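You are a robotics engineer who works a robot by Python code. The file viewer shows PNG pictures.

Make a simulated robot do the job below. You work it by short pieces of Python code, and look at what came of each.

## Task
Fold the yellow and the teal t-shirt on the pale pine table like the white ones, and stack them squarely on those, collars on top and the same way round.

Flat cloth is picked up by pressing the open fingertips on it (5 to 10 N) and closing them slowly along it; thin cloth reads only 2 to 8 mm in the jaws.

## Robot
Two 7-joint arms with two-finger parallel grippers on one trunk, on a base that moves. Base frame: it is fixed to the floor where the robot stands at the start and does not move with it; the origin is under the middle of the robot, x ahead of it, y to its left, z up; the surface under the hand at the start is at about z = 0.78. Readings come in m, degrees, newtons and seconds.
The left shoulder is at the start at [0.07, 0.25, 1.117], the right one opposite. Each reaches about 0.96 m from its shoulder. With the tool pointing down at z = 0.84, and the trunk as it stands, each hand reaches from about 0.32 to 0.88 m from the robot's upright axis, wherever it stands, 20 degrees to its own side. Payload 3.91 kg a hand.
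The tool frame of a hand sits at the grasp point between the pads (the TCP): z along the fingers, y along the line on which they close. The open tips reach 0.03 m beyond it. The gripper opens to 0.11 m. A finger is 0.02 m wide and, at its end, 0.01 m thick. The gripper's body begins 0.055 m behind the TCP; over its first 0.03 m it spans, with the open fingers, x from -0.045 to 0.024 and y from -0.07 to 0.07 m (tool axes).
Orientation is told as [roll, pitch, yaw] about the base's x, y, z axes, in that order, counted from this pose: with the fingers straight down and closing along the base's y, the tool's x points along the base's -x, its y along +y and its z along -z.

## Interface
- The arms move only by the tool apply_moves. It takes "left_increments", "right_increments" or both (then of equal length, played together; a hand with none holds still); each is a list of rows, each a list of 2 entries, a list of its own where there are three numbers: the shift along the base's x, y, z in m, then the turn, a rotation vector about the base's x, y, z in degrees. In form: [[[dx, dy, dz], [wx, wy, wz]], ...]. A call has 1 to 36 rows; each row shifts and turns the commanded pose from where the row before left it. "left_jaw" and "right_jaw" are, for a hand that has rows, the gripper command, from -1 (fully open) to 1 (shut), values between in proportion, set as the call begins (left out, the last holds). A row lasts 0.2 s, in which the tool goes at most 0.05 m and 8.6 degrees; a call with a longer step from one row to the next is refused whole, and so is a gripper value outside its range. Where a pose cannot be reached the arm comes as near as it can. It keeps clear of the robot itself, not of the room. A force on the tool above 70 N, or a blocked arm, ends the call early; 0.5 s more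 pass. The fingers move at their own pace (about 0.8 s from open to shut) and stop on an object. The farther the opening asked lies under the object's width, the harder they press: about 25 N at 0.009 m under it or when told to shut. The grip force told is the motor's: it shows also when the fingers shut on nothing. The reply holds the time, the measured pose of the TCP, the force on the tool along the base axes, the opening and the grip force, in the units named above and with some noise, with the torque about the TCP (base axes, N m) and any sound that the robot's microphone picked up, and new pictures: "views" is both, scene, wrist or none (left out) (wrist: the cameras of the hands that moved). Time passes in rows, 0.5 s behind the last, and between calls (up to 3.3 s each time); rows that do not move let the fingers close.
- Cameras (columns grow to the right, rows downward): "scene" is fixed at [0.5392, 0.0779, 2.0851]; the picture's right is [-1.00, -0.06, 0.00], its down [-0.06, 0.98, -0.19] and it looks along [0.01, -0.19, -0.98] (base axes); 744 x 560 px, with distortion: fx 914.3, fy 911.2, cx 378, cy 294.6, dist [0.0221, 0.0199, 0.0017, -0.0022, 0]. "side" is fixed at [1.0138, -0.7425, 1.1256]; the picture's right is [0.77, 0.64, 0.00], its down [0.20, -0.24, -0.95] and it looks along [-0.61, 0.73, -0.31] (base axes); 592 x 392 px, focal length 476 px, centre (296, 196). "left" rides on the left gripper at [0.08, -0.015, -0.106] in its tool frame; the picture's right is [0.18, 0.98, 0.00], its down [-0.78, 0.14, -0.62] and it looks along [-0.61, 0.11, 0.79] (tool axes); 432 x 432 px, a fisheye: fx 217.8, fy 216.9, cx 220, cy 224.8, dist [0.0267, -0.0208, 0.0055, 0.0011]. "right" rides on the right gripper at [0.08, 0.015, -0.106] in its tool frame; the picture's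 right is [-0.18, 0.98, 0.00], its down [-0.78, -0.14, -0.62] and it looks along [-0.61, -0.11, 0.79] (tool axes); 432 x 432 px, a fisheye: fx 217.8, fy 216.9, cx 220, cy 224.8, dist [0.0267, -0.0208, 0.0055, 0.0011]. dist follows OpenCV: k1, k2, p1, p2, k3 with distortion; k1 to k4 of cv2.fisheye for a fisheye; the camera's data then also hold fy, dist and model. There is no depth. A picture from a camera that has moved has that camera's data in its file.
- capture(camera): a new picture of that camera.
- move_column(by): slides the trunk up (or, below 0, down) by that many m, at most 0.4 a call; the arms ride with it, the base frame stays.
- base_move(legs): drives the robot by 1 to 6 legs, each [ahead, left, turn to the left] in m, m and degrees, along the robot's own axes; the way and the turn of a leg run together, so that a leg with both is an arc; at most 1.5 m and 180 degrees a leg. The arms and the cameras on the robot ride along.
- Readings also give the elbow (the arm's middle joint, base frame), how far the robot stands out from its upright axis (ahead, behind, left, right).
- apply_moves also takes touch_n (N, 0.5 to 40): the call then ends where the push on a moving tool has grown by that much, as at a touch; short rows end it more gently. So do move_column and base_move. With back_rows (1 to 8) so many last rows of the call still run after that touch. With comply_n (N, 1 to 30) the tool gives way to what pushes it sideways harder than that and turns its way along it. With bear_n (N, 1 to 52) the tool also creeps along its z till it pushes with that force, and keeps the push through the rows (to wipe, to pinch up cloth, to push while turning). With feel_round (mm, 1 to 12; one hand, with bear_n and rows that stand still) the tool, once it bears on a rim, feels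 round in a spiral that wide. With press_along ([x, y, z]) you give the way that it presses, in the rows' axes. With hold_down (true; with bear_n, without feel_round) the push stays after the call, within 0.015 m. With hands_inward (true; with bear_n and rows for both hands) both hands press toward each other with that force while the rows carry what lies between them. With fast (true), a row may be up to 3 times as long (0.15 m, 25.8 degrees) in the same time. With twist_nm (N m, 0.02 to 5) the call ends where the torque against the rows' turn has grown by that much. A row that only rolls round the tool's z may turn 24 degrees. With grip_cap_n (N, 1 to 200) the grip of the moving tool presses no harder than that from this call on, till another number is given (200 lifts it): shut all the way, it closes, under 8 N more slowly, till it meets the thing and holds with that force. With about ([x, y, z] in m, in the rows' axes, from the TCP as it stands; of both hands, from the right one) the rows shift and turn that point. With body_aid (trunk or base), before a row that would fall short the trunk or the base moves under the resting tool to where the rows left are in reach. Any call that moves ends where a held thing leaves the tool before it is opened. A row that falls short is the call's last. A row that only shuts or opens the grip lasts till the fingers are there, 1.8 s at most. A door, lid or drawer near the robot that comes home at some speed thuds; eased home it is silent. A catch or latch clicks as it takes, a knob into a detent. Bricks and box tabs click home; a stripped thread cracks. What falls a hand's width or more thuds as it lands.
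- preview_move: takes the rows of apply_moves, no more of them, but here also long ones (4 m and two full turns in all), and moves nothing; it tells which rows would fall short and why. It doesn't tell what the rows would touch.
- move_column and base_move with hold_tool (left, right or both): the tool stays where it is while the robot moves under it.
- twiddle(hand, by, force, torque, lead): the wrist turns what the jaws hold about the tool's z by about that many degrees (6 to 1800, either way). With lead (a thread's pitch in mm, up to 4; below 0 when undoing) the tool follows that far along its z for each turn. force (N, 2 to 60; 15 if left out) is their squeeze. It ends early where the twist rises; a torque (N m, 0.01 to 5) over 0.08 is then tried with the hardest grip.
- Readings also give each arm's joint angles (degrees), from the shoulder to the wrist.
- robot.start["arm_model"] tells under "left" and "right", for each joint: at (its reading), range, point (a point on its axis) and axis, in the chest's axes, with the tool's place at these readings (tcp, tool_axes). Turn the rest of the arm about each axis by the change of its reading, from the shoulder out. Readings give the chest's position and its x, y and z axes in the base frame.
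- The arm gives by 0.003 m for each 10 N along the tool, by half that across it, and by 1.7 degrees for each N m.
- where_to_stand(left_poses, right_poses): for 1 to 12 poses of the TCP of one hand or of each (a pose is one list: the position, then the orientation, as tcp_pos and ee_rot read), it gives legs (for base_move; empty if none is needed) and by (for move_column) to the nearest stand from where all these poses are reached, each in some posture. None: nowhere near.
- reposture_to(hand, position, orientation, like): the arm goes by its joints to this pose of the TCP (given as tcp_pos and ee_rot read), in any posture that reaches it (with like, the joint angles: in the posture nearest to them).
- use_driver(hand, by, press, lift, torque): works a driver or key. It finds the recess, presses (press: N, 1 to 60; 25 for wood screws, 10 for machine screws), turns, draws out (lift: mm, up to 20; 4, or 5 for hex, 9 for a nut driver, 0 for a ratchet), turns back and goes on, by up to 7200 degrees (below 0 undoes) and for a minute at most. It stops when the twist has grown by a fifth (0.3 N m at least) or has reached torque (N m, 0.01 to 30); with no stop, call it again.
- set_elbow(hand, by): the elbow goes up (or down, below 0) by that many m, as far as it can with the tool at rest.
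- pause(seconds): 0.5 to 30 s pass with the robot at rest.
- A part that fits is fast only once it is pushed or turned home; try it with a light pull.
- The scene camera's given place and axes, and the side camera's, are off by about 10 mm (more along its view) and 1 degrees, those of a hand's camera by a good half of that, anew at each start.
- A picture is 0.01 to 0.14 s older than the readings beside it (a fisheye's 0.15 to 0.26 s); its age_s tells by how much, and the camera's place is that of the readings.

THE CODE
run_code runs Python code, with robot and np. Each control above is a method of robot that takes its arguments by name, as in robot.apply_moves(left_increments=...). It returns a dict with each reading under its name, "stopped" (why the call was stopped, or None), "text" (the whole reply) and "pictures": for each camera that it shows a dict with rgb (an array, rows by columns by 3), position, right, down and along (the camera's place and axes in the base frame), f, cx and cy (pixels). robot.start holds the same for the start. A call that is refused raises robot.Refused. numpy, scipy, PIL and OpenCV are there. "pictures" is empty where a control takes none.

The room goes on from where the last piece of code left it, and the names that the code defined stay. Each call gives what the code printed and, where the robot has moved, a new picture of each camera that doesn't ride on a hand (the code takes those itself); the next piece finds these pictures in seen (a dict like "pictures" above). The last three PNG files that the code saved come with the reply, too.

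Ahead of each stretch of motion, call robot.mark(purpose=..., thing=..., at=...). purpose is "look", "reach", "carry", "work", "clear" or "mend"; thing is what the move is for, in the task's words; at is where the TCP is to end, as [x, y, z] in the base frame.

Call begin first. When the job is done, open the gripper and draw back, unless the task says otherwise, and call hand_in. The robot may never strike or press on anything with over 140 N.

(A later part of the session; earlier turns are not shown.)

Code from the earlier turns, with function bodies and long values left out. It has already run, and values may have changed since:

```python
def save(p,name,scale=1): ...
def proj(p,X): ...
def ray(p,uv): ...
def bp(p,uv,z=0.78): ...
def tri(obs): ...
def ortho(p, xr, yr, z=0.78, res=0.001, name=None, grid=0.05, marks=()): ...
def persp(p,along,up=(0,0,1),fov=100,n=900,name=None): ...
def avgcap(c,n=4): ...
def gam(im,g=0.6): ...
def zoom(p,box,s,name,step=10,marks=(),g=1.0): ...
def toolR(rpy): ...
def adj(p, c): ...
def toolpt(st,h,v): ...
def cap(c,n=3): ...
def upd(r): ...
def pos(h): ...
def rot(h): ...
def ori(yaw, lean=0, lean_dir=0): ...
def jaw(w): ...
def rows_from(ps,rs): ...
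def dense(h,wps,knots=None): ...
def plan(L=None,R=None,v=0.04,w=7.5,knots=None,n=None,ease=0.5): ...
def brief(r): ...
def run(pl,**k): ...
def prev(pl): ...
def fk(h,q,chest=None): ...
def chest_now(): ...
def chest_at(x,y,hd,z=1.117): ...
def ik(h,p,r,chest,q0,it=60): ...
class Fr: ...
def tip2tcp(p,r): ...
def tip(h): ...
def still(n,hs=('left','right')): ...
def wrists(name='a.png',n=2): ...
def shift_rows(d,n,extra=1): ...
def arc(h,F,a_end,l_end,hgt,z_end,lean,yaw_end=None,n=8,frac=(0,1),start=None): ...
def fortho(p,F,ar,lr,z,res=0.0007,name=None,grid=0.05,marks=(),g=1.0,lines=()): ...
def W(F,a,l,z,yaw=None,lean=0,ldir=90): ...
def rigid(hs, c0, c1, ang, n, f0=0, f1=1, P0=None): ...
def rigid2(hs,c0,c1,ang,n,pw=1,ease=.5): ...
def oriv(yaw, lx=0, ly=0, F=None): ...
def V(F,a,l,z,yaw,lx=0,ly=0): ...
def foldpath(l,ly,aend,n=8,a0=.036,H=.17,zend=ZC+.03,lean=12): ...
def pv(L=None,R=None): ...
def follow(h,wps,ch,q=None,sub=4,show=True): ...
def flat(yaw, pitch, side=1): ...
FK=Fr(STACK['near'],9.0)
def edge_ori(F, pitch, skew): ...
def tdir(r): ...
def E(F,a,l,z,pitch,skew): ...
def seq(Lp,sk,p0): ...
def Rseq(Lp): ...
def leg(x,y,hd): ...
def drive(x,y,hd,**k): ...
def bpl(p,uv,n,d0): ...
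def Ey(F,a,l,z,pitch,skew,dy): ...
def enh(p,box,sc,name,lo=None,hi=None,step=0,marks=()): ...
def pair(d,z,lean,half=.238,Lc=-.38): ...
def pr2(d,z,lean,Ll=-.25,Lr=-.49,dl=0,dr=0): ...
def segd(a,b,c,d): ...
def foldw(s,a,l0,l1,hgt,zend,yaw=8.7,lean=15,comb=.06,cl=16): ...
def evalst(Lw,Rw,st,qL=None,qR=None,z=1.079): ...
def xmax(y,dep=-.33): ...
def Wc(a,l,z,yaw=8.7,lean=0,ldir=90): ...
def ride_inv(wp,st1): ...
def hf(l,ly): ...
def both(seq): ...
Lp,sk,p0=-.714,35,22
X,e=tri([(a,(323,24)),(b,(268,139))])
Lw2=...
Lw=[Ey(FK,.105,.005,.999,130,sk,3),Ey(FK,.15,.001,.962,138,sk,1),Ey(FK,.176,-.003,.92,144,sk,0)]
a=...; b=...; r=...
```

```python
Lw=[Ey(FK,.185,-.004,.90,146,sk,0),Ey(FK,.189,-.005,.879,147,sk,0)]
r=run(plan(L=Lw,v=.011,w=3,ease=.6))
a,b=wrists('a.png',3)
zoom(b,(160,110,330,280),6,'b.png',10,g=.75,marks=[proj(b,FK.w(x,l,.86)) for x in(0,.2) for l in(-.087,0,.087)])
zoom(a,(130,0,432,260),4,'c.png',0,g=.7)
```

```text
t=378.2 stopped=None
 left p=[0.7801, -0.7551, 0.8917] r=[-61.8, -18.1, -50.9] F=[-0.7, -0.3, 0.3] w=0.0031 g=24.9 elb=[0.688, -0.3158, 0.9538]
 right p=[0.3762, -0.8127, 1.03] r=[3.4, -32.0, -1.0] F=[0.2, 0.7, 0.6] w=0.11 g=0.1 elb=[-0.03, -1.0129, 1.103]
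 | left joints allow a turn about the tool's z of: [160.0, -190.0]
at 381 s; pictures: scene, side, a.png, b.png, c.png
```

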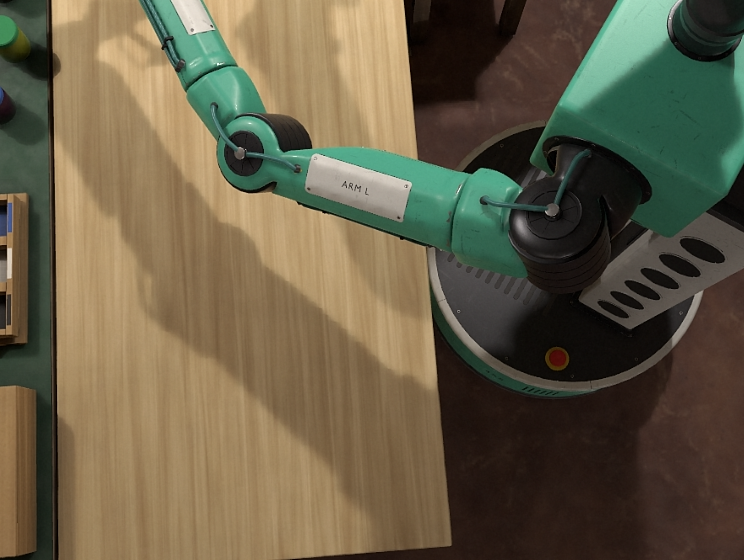

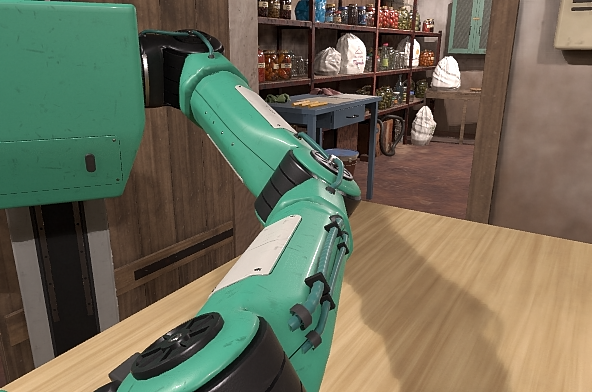

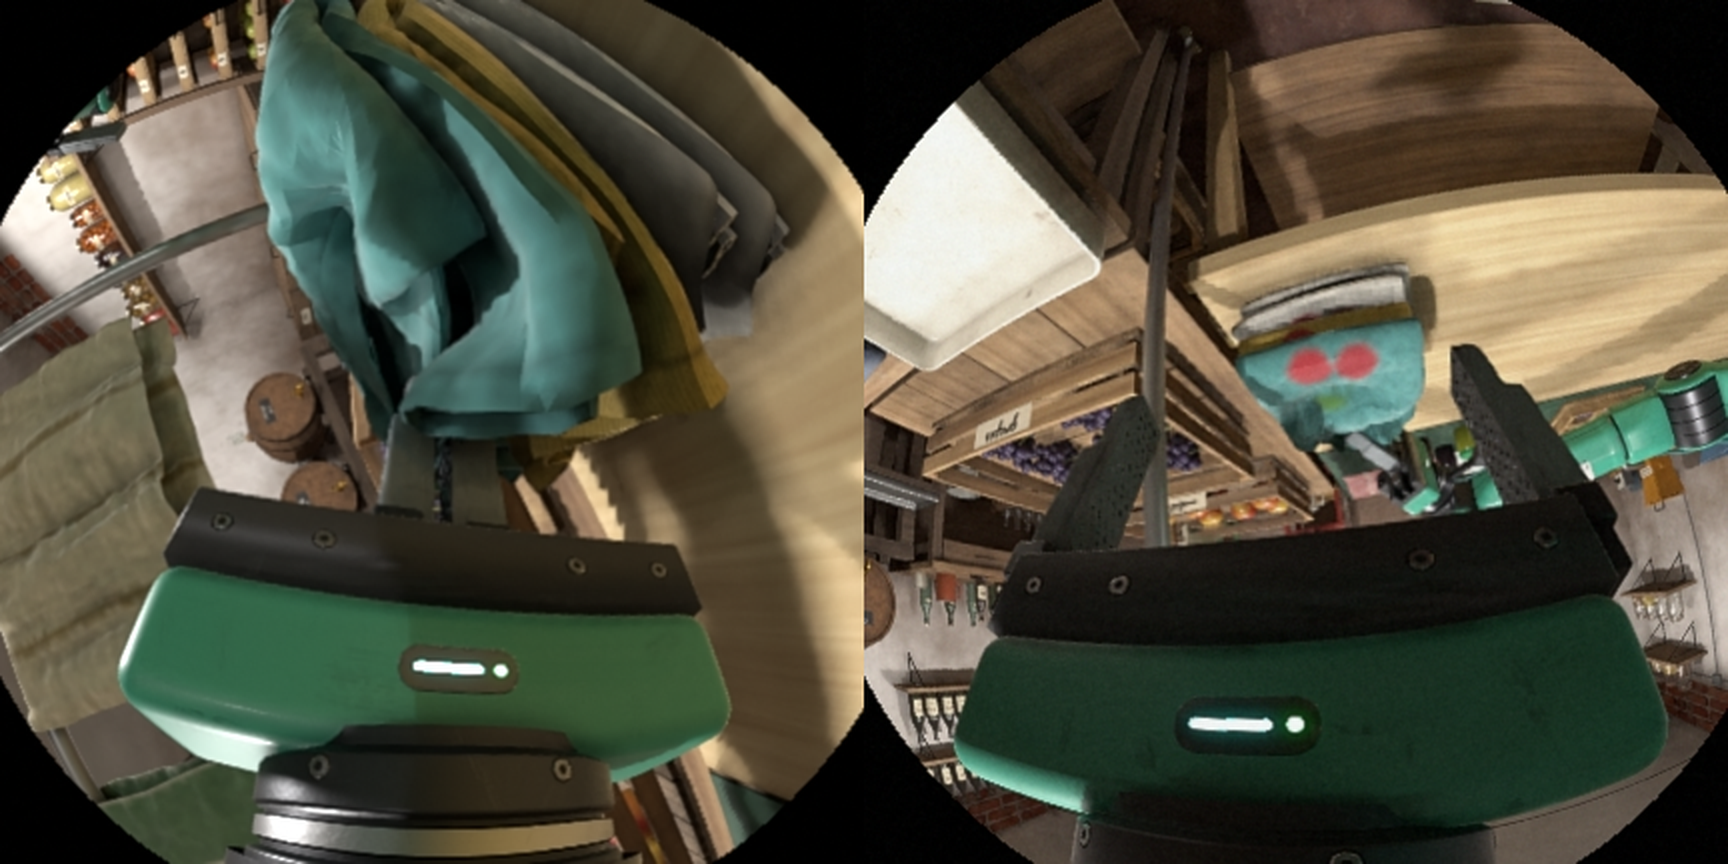

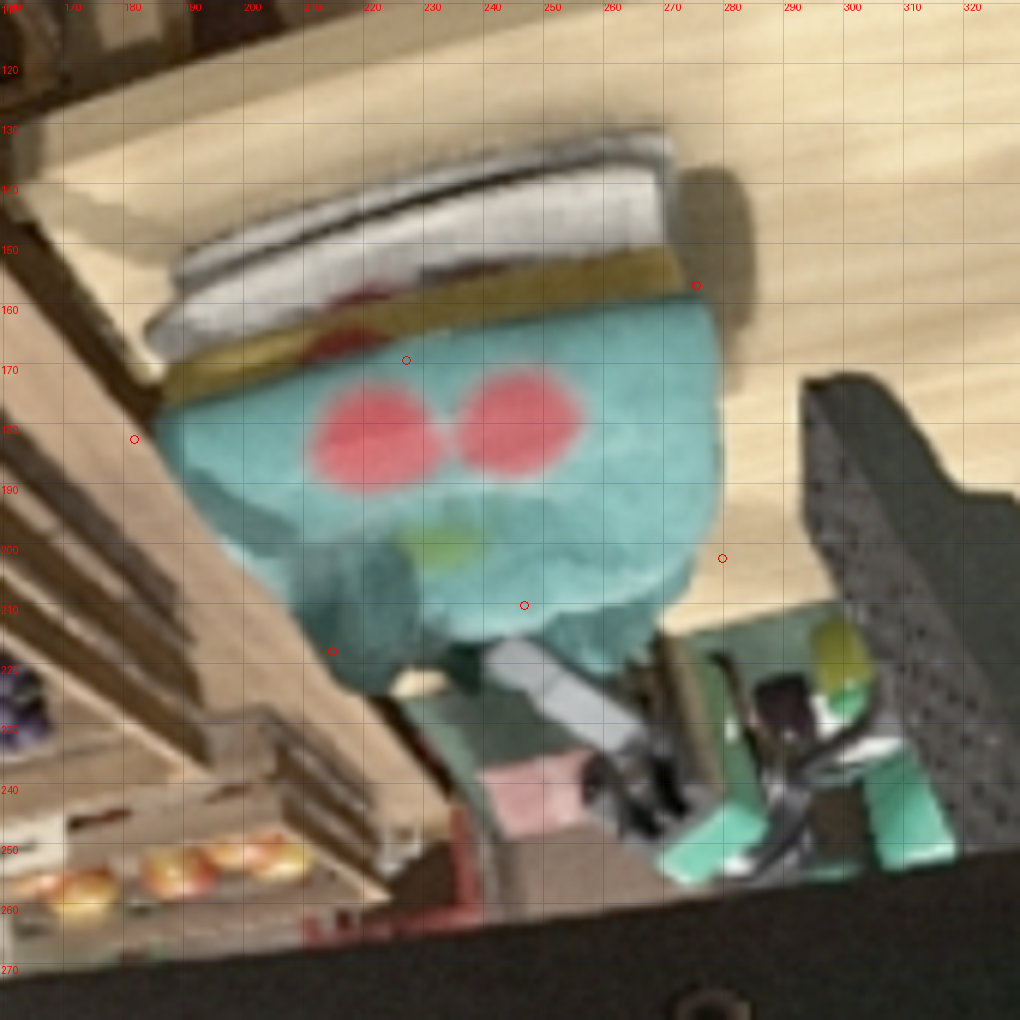

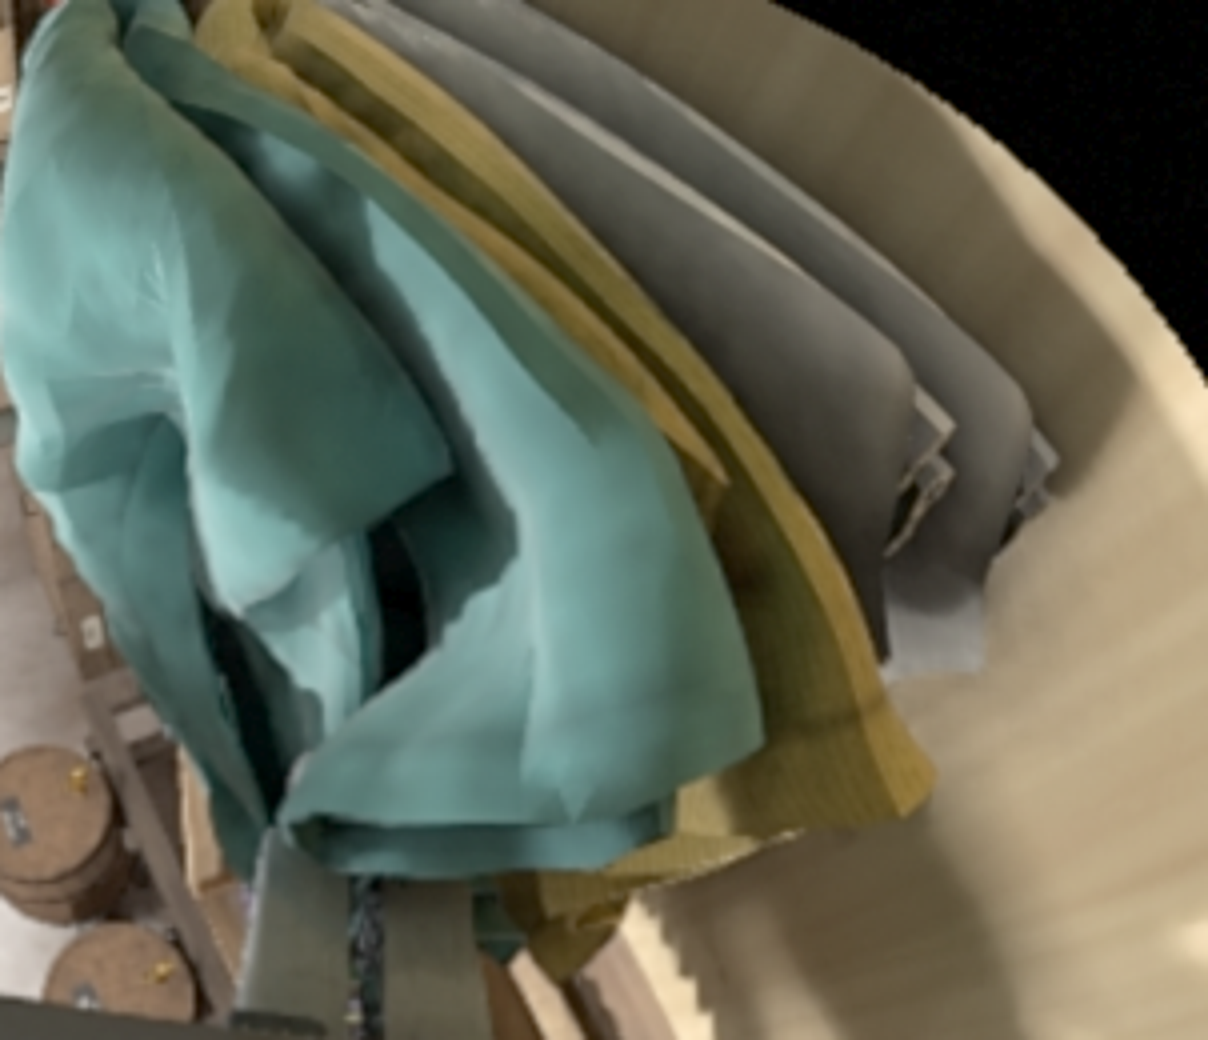

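```python
Lw=[Ey(FK,.190,-.004,.884,147,sk,0),Ey(FK,.215,.012,.889,147,sk,0),Ey(FK,.25,.035,.90,146,sk,0)]
pl=plan(L=Lw,knots=[0,1.5,4,6.5],v=.012,ease=.3);prev(pl)
robot.mark(purpose='clear',thing='teal t-shirt',at=Lw[-1][0].round(3).tolist())
r=run(pl,left_jaw=jaw(.024),grip_cap_n=200)
a,b=wrists('a.png',3)
zoom(b,(160,110,330,280),6,'b.png',10,g=.75,marks=[proj(b,FK.w(x,l,.86)) for x in(0,.2) for l in(-.087,0,.087)])
zoom(a,(130,0,432,260),4,'c.png',0,g=.7)
```

```text
10 rows: every row is in reach
t=388.0 stopped=None
 left p=[0.8334, -0.7049, 0.9146] r=[-61.1, -18.9, -50.7] F=[-0.6, 0.1, -0.3] w=0.0242 g=0.0 elb=[0.6999, -0.294, 0.9709]
 right p=[0.3762, -0.813, 1.0299] r=[3.4, -32.0, -1.0] F=[0.2, 0.7, 0.6] w=0.11 g=0.1 elb=[-0.031, -1.0131, 1.1031]
 | left joints allow a turn about the tool's z of: [160.0, -190.0]
at 388 s; pictures: scene, side, a.png, b.png, c.png
```

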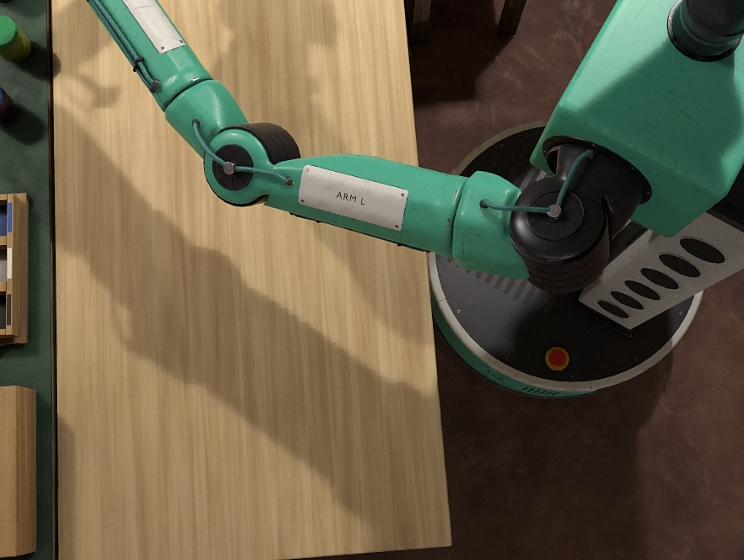

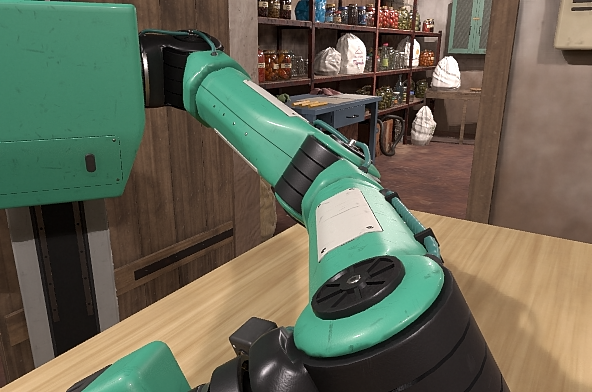

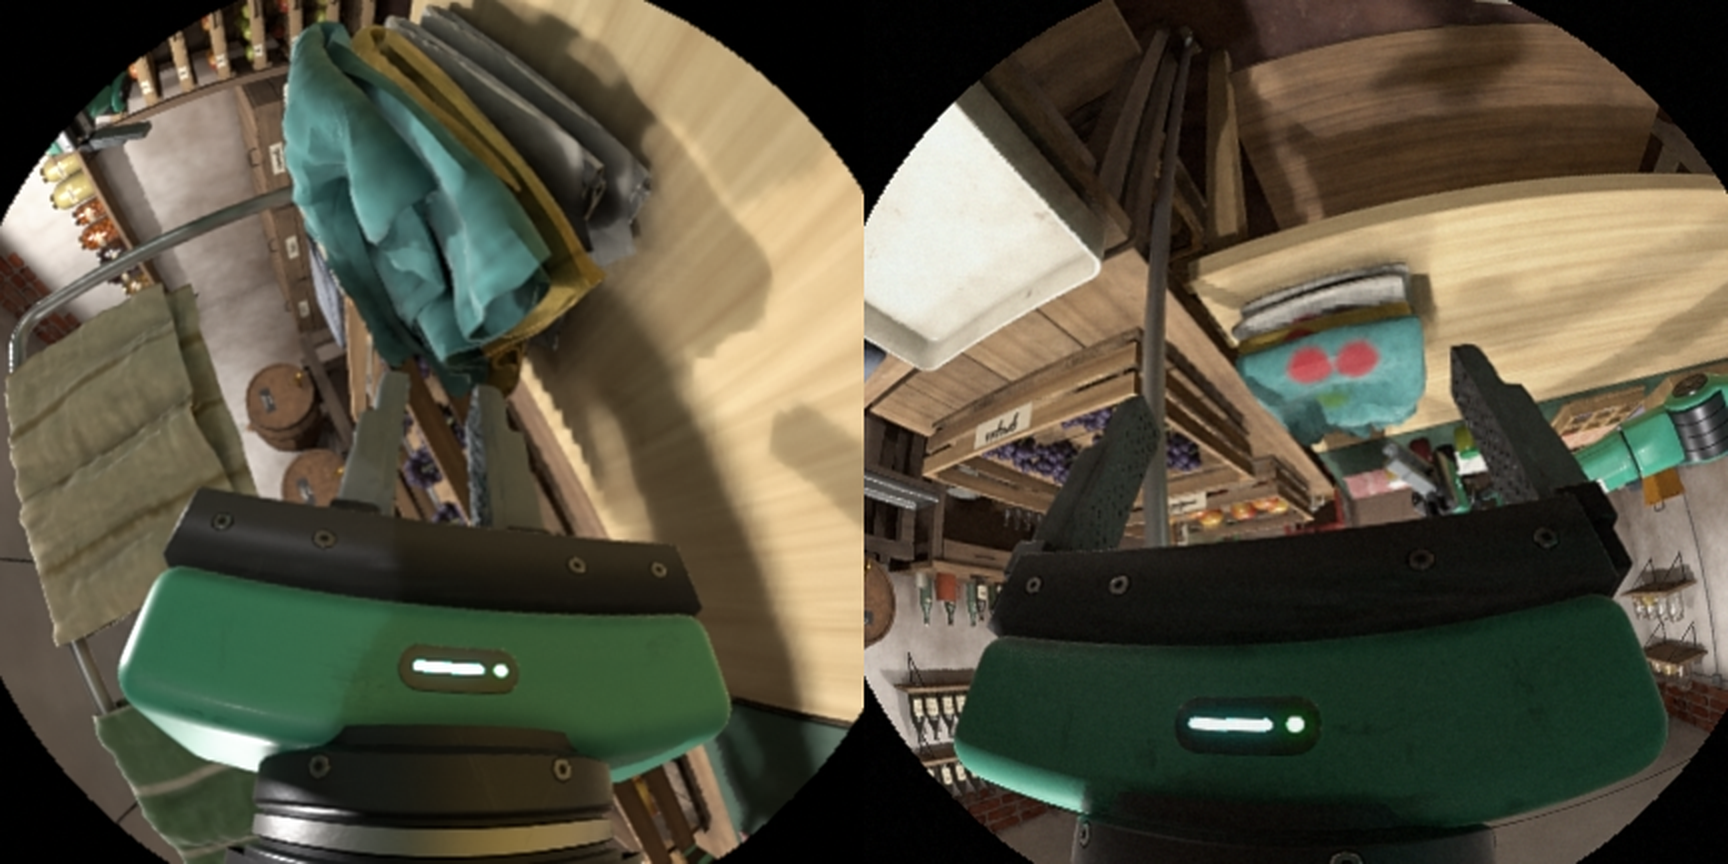

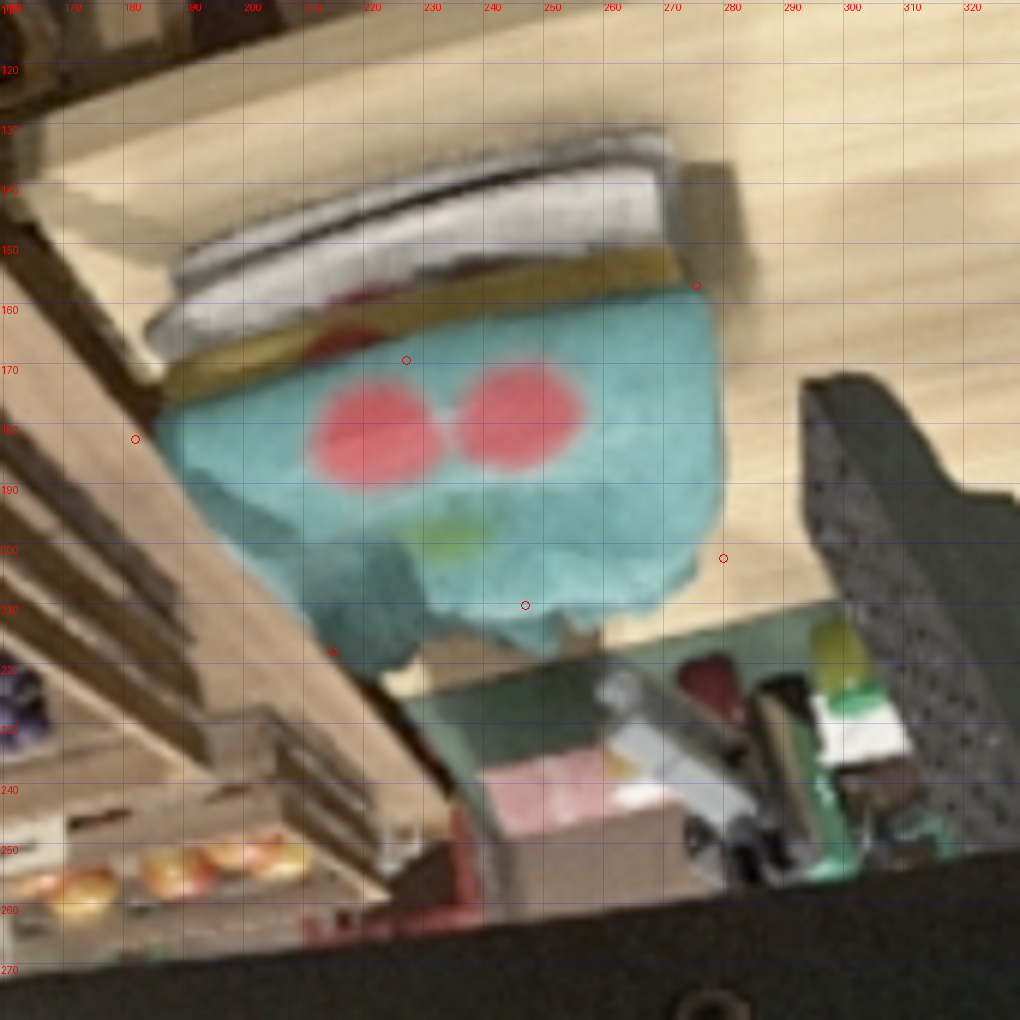

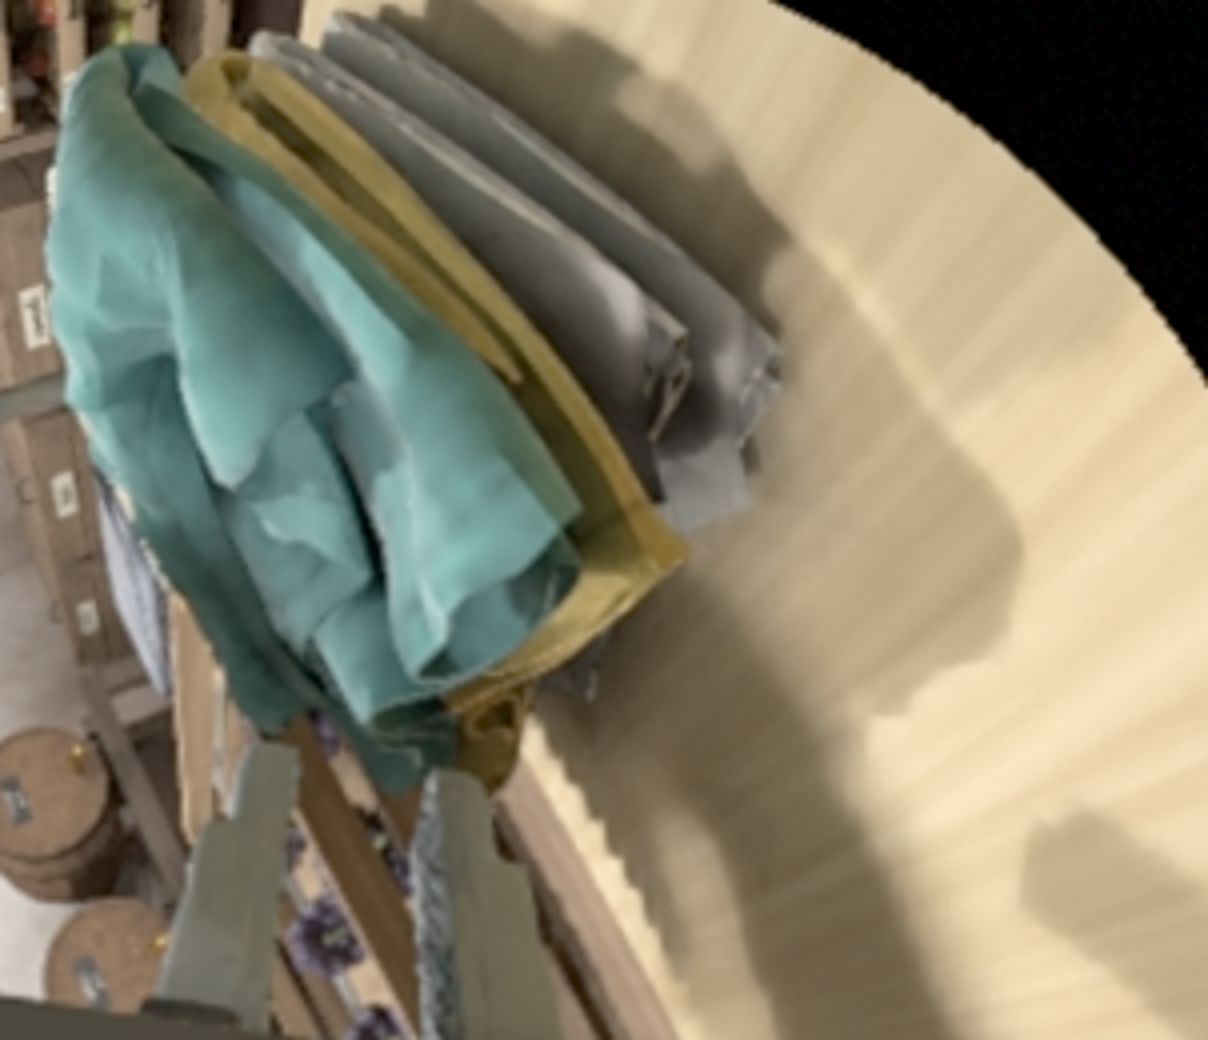

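```python
A_side=a
Lw=[Ey(FK,.25,.05,.955,125,25,0),Ey(FK,.185,.02,1.0,103,10,0),Ey(FK,.13,-.02,1.0,90,0,0)]
pl=plan(L=Lw,v=.035,ease=.6);r=prev(pl)
if 'every row' in r['text']:
    robot.mark(purpose='reach',thing='teal t-shirt (smooth its collar)',at=Lw[-1][0].round(3).tolist())
    r=run(pl,left_jaw=-1)
    a,b=wrists(n=4)
    fortho(a,FK,(-.06,.3),(-.16,.16),.88,res=.0004,name='b.png',grid=.02,g=.8,lines=[[(0,-.087),(0,.087),(.215,.087),(.215,-.087),(0,-.087)]])
    enh(a,(90,40,340,250),4,'c.png',step=10,lo=0)
```

```text
12 rows: every row is in reach
t=391.1 stopped=None
 left p=[0.7058, -0.7991, 1.0301] r=[-0.2, 0.1, -80.9] F=[0.0, -0.9, 0.7] w=0.11 g=0.2 elb=[0.6349, -0.4389, 1.1501]
 right p=[0.3765, -0.8127, 1.03] r=[3.4, -32.0, -0.9] F=[-0.2, 0.9, 0.6] w=0.11 g=0.0 elb=[-0.029, -1.014, 1.102]
 | left joints allow a turn about the tool's z of: [170.0, -170.0]
at 391 s; pictures: scene, side, a.png, b.png, c.png
```

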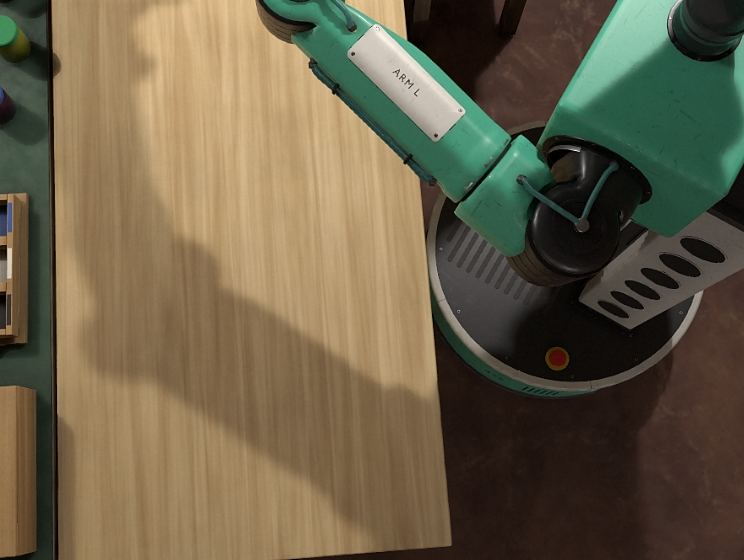

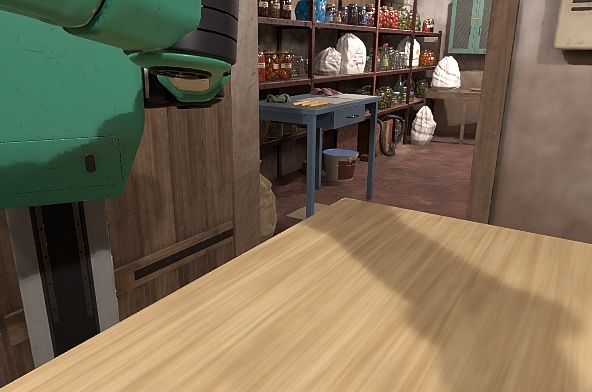

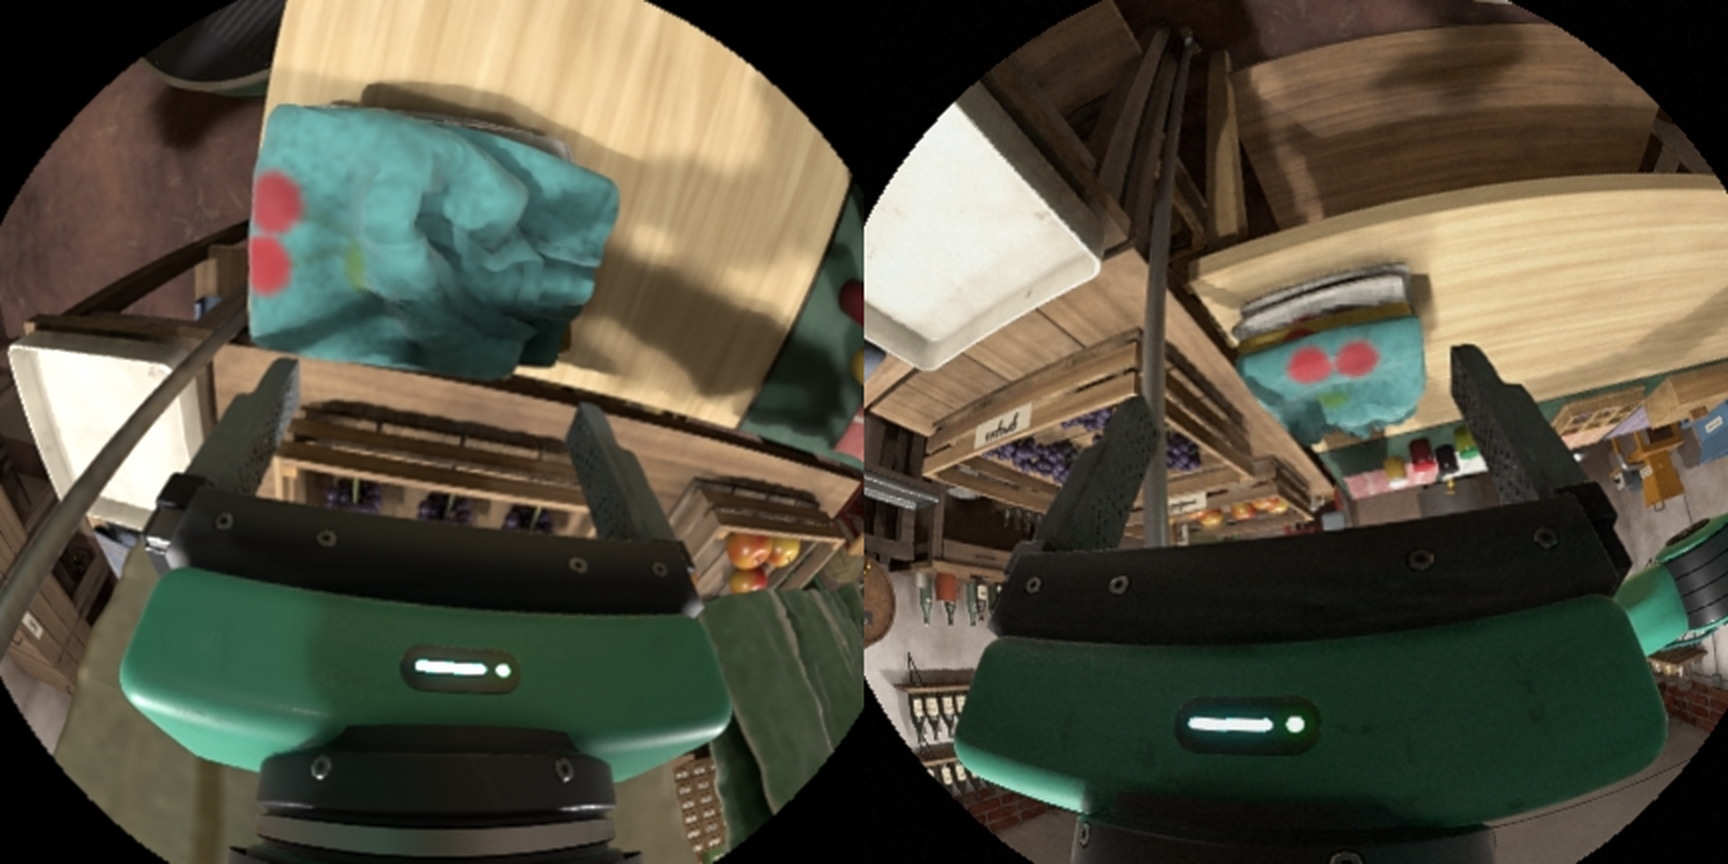

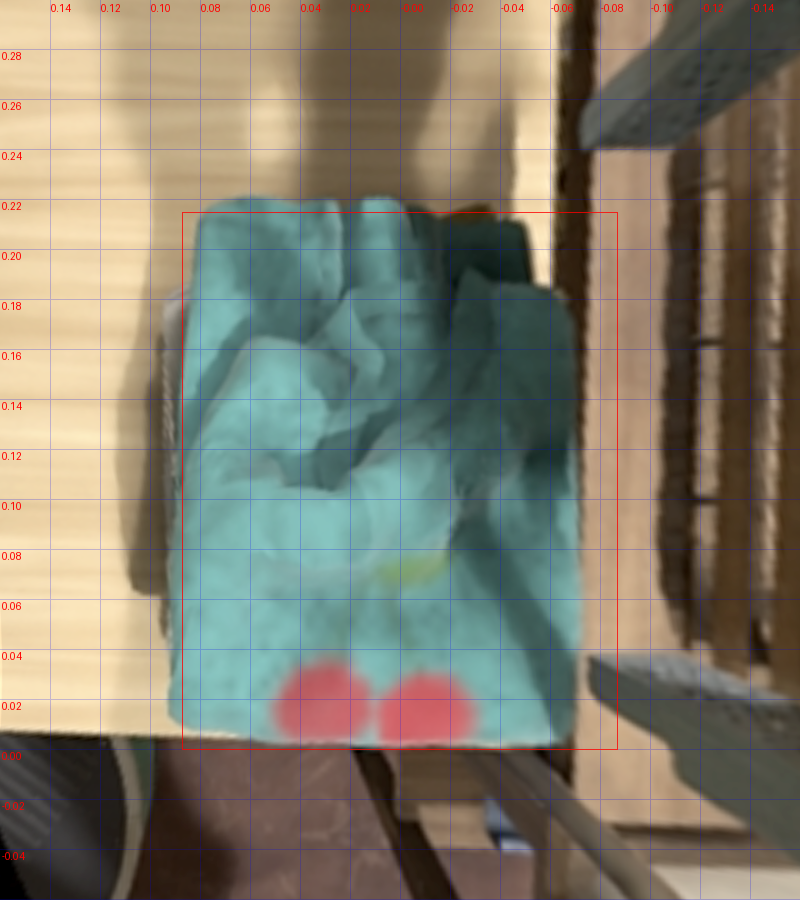

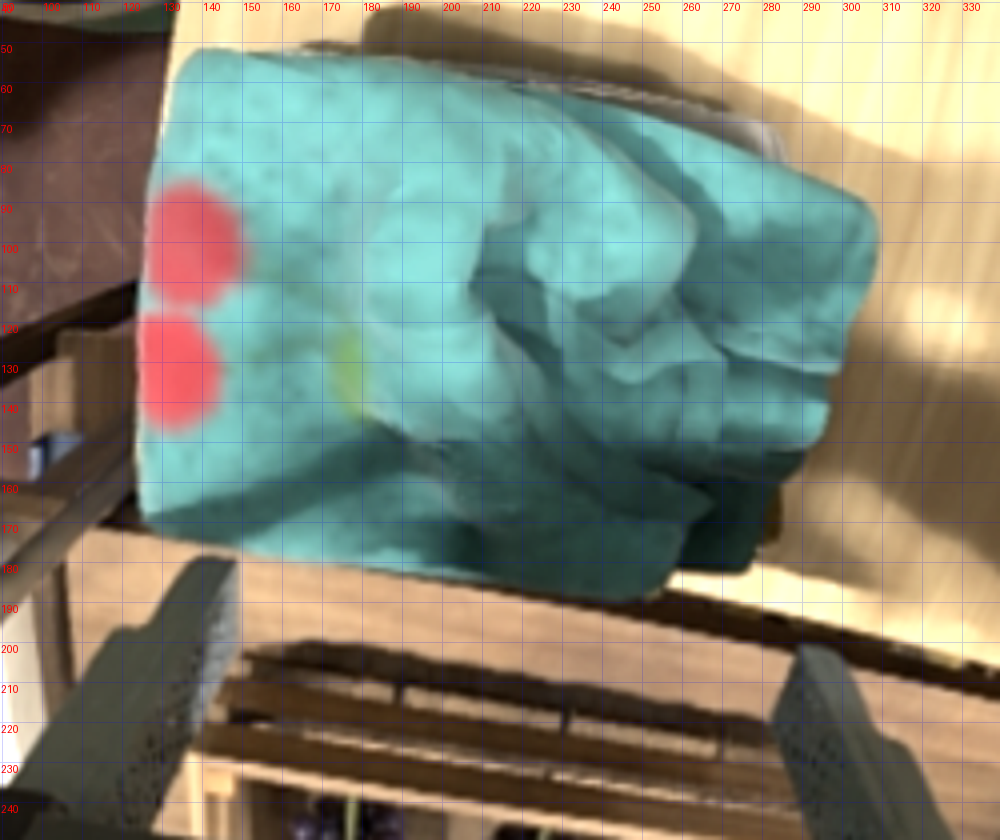

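```python
A_top=cap('left',8);b=cap('right',8)
enh(A_top,(165,55,315,200),7,'a.png',step=10)
enh(A_side,(135,40,285,205),6,'c.png',step=10)
enh(b,(180,150,290,235),9,'b.png',step=10)
def epi(p,uv,q,zs=np.arange(.85,.93,.01)):
    return [(round(z,2),FK.f(bp(p,uv,z)).round(3).tolist(),proj(q,bp(p,uv,z)).round(0).tolist()) for z in zs]
for uv in [(262,98),(232,114),(243,134),(266,165),(207,110),(190,100)]:
    print(uv);print('   ',epi(A_top,uv,A_side))
```

```text
(262, 98)
    [(np.float64(0.85), [0.169, 0.055], [230.0, 98.0]), (np.float64(0.86), [0.167, 0.055], [220.0, 99.0]), (np.float64(0.87), [0.165, 0.056], [209.0, 100.0]), (np.float64(0.88), [0.164, 0.056], [198.0, 101.0]), (np.float64(0.89), [0.162, 0.056], [187.0, 102.0]), (np.float64(0.9), [0.16, 0.057], [175.0, 103.0]), (np.float64(0.91), [0.158, 0.057], [164.0, 105.0]), (np.float64(0.92), [0.156, 0.057], [152.0, 107.0]), (np.float64(0.93), [0.154, 0.058], [140.0, 109.0])]
(232, 114)
    [(np.float64(0.85), [0.136, 0.025], [211.0, 100.0]), (np.float64(0.86), [0.135, 0.026], [202.0, 100.0]), (np.float64(0.87), [0.134, 0.028], [193.0, 101.0]), (np.float64(0.88), [0.133, 0.029], [184.0, 102.0]), (np.float64(0.89), [0.133, 0.03], [175.0, 104.0]), (np.float64(0.9), [0.132, 0.032], [166.0, 105.0]), (np.float64(0.91), [0.131, 0.033], [156.0, 107.0]), (np.float64(0.92), [0.131, 0.035], [146.0, 108.0]), (np.float64(0.93), [0.13, 0.036], [136.0, 110.0])]
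(243, 134)
    [(np.float64(0.85), [0.156, 0.001], [216.0, 126.0]), (np.float64(0.86), [0.154, 0.003], [208.0, 126.0]), (np.float64(0.87), [0.153, 0.005], [200.0, 127.0]), (np.float64(0.88), [0.151, 0.007], [191.0, 127.0]), (np.float64(0.89), [0.15, 0.009], [182.0, 128.0]), (np.float64(0.9), [0.149, 0.012], [172.0, 128.0]), (np.float64(0.91), [0.147, 0.014], [163.0, 129.0]), (np.float64(0.92), [0.146, 0.016], [153.0, 130.0]), (np.float64(0.93), [0.145, 0.018], [143.0, 131.0])]
(266, 165)
    [(np.float64(0.85), [0.199, -0.037], [229.0, 172.0]), (np.float64(0.86), [0.196, -0.034], [221.0, 171.0]), (np.float64(0.87), [0.193, -0.03], [212.0, 171.0]), (np.float64(0.88), [0.19, -0.027], [204.0, 170.0]), (np.float64(0.89), [0.187, -0.023], [195.0, 170.0]), (np.float64(0.9), [0.185, -0.02], [186.0, 169.0]), (np.float64(0.91), [0.182, -0.017], [176.0, 169.0]), (np.float64(0.92), [0.179, -0.013], [167.0, 169.0]), (np.float64(0.93), [0.176, -0.01], [157.0, 169.0])]
(207, 110)
    [(np.float64(0.85), [0.103, 0.025], [198.0, 84.0]), (np.float64(0.86), [0.103, 0.026], [190.0, 85.0]), (np.float64(0.87), [0.103, 0.027], [183.0, 86.0]), (np.float64(0.88), [0.104, 0.029], [174.0, 88.0]), (np.float64(0.89), [0.104, 0.03], [166.0, 89.0]), (np.float64(0.9), [0.105, 0.032], [157.0, 91.0]), (np.float64(0.91), [0.105, 0.033], [149.0, 93.0]), (np.float64(0.92), [0.106, 0.034], [140.0, 95.0]), (np.float64(0.93), [0.106, 0.036], [131.0, 97.0])]
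(190, 100)
    [(np.float64(0.85), [0.079, 0.035], [190.0, 67.0]), (np.float64(0.86), [0.08, 0.036], [183.0, 69.0]), (np.float64(0.87), [0.081, 0.037], [176.0, 70.0]), (np.float64(0.88), [0.082, 0.038], [168.0, 72.0]), (np.float64(0.89), [0.084, 0.039], [160.0, 74.0]), (np.float64(0.9), [0.085, 0.04], [151.0, 76.0]), (np.float64(0.91), [0.086, 0.041], [143.0, 78.0]), (np.float64(0.92), [0.087, 0.042], [134.0, 81.0]), (np.float64(0.93), [0.089, 0.043], [126.0, 84.0])]
at 391 s; pictures: a.png, c.png, b.png
```

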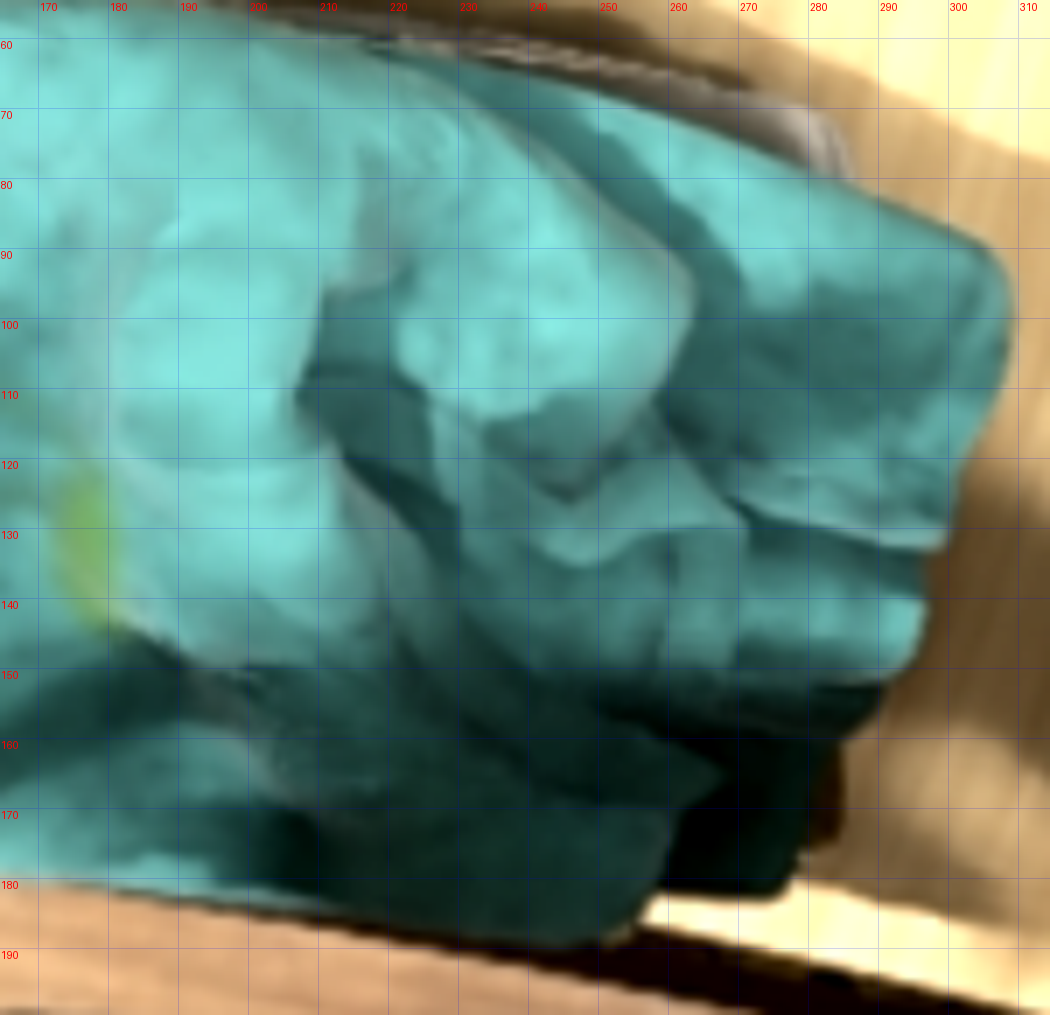

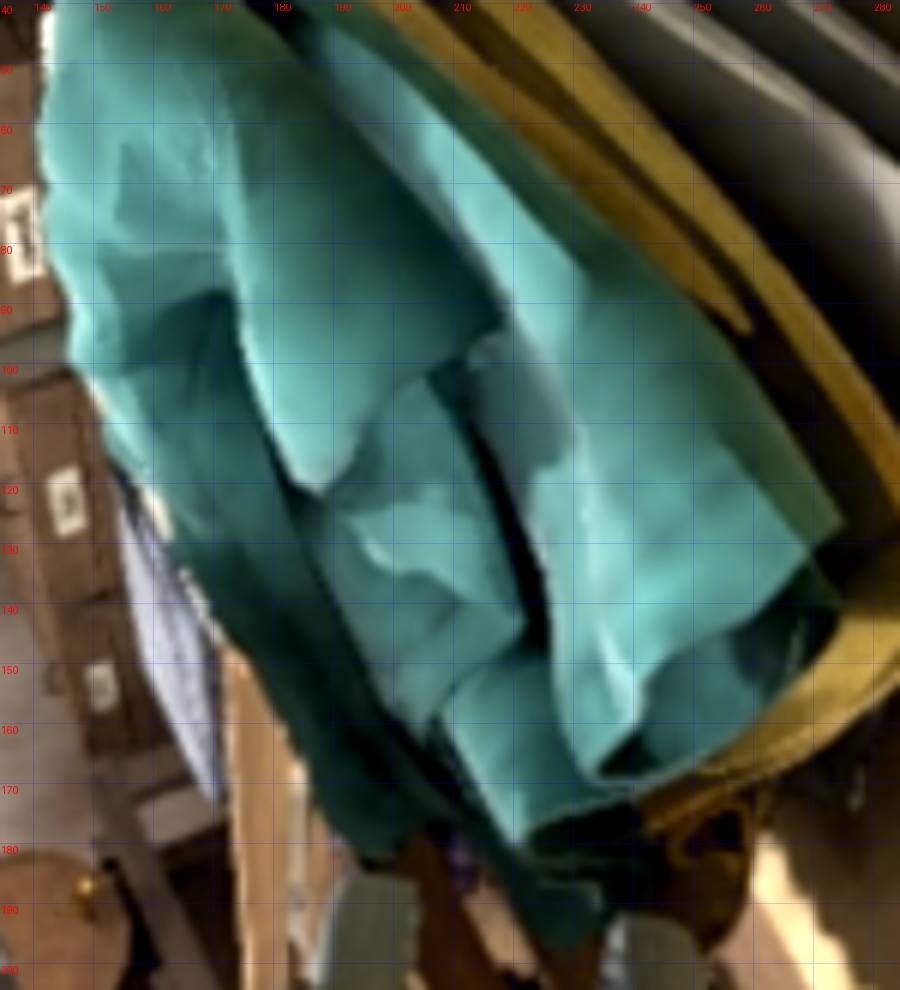

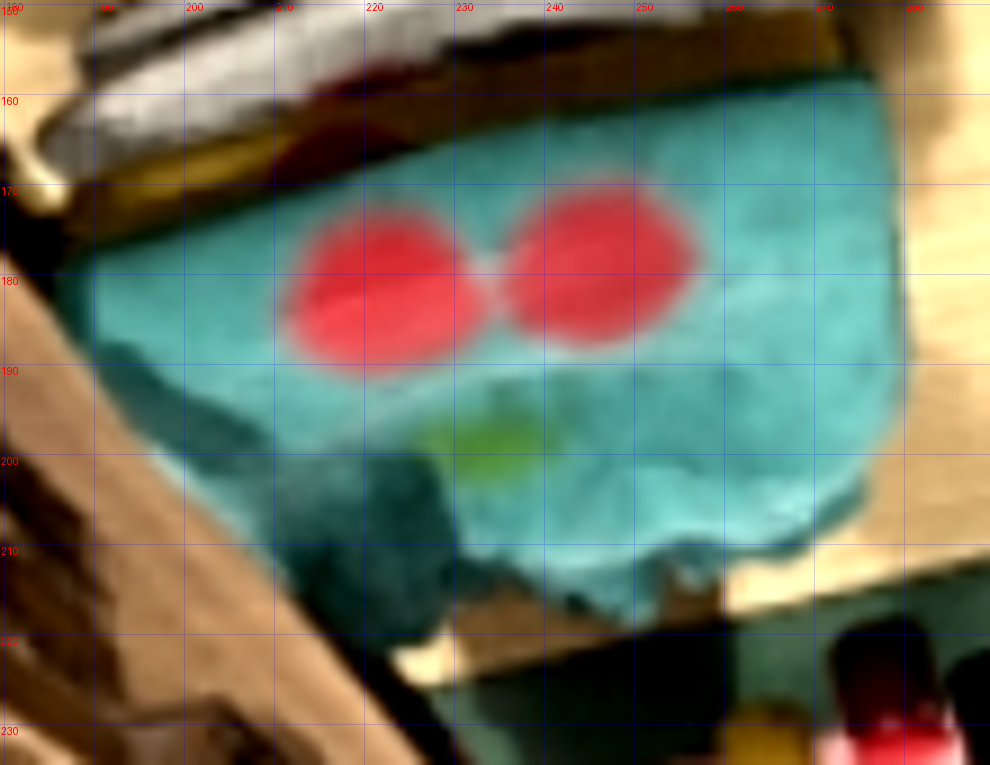

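```python
Lw=[W(FK,.15,-.01,.975,yaw=-38),W(FK,.162,-.006,.925,yaw=9)]
pl=plan(L=Lw,v=.03,w=8.3,ease=.4);prev(pl)
robot.mark(purpose='reach',thing='teal t-shirt (smooth its collar)',at=W(FK,.162,-.006,.864,yaw=9)[0].round(3).tolist())
r=run(pl,left_jaw=jaw(.004))
a,b=wrists(n=4)
fortho(a,FK,(.0,.26),(-.12,.12),.88,res=.0003,name='b.png',grid=.02,g=.7,marks=[FK.f(tip('left'))],lines=[[(0,-.087),(0,.087),(.215,.087),(.215,-.087),(0,-.087)]])
enh(a,(90,40,350,260),4,'c.png',step=0,lo=0)
```

```text
14 rows: every row is in reach
t=394.4 stopped=None
 left p=[0.7353, -0.7808, 0.9545] r=[0.2, 0.3, 8.9] F=[-0.3, -0.9, 0.7] w=0.0047 g=0.1 elb=[0.6571, -0.416, 1.114]
 right p=[0.3762, -0.813, 1.0299] r=[3.4, -32.0, -1.0] F=[0.1, 0.8, 0.6] w=0.11 g=0.0 elb=[-0.029, -1.014, 1.102]
 | left joints allow a turn about the tool's z of: [260.0, -80.0]
at 394 s; pictures: scene, side, a.png, b.png, c.png
```

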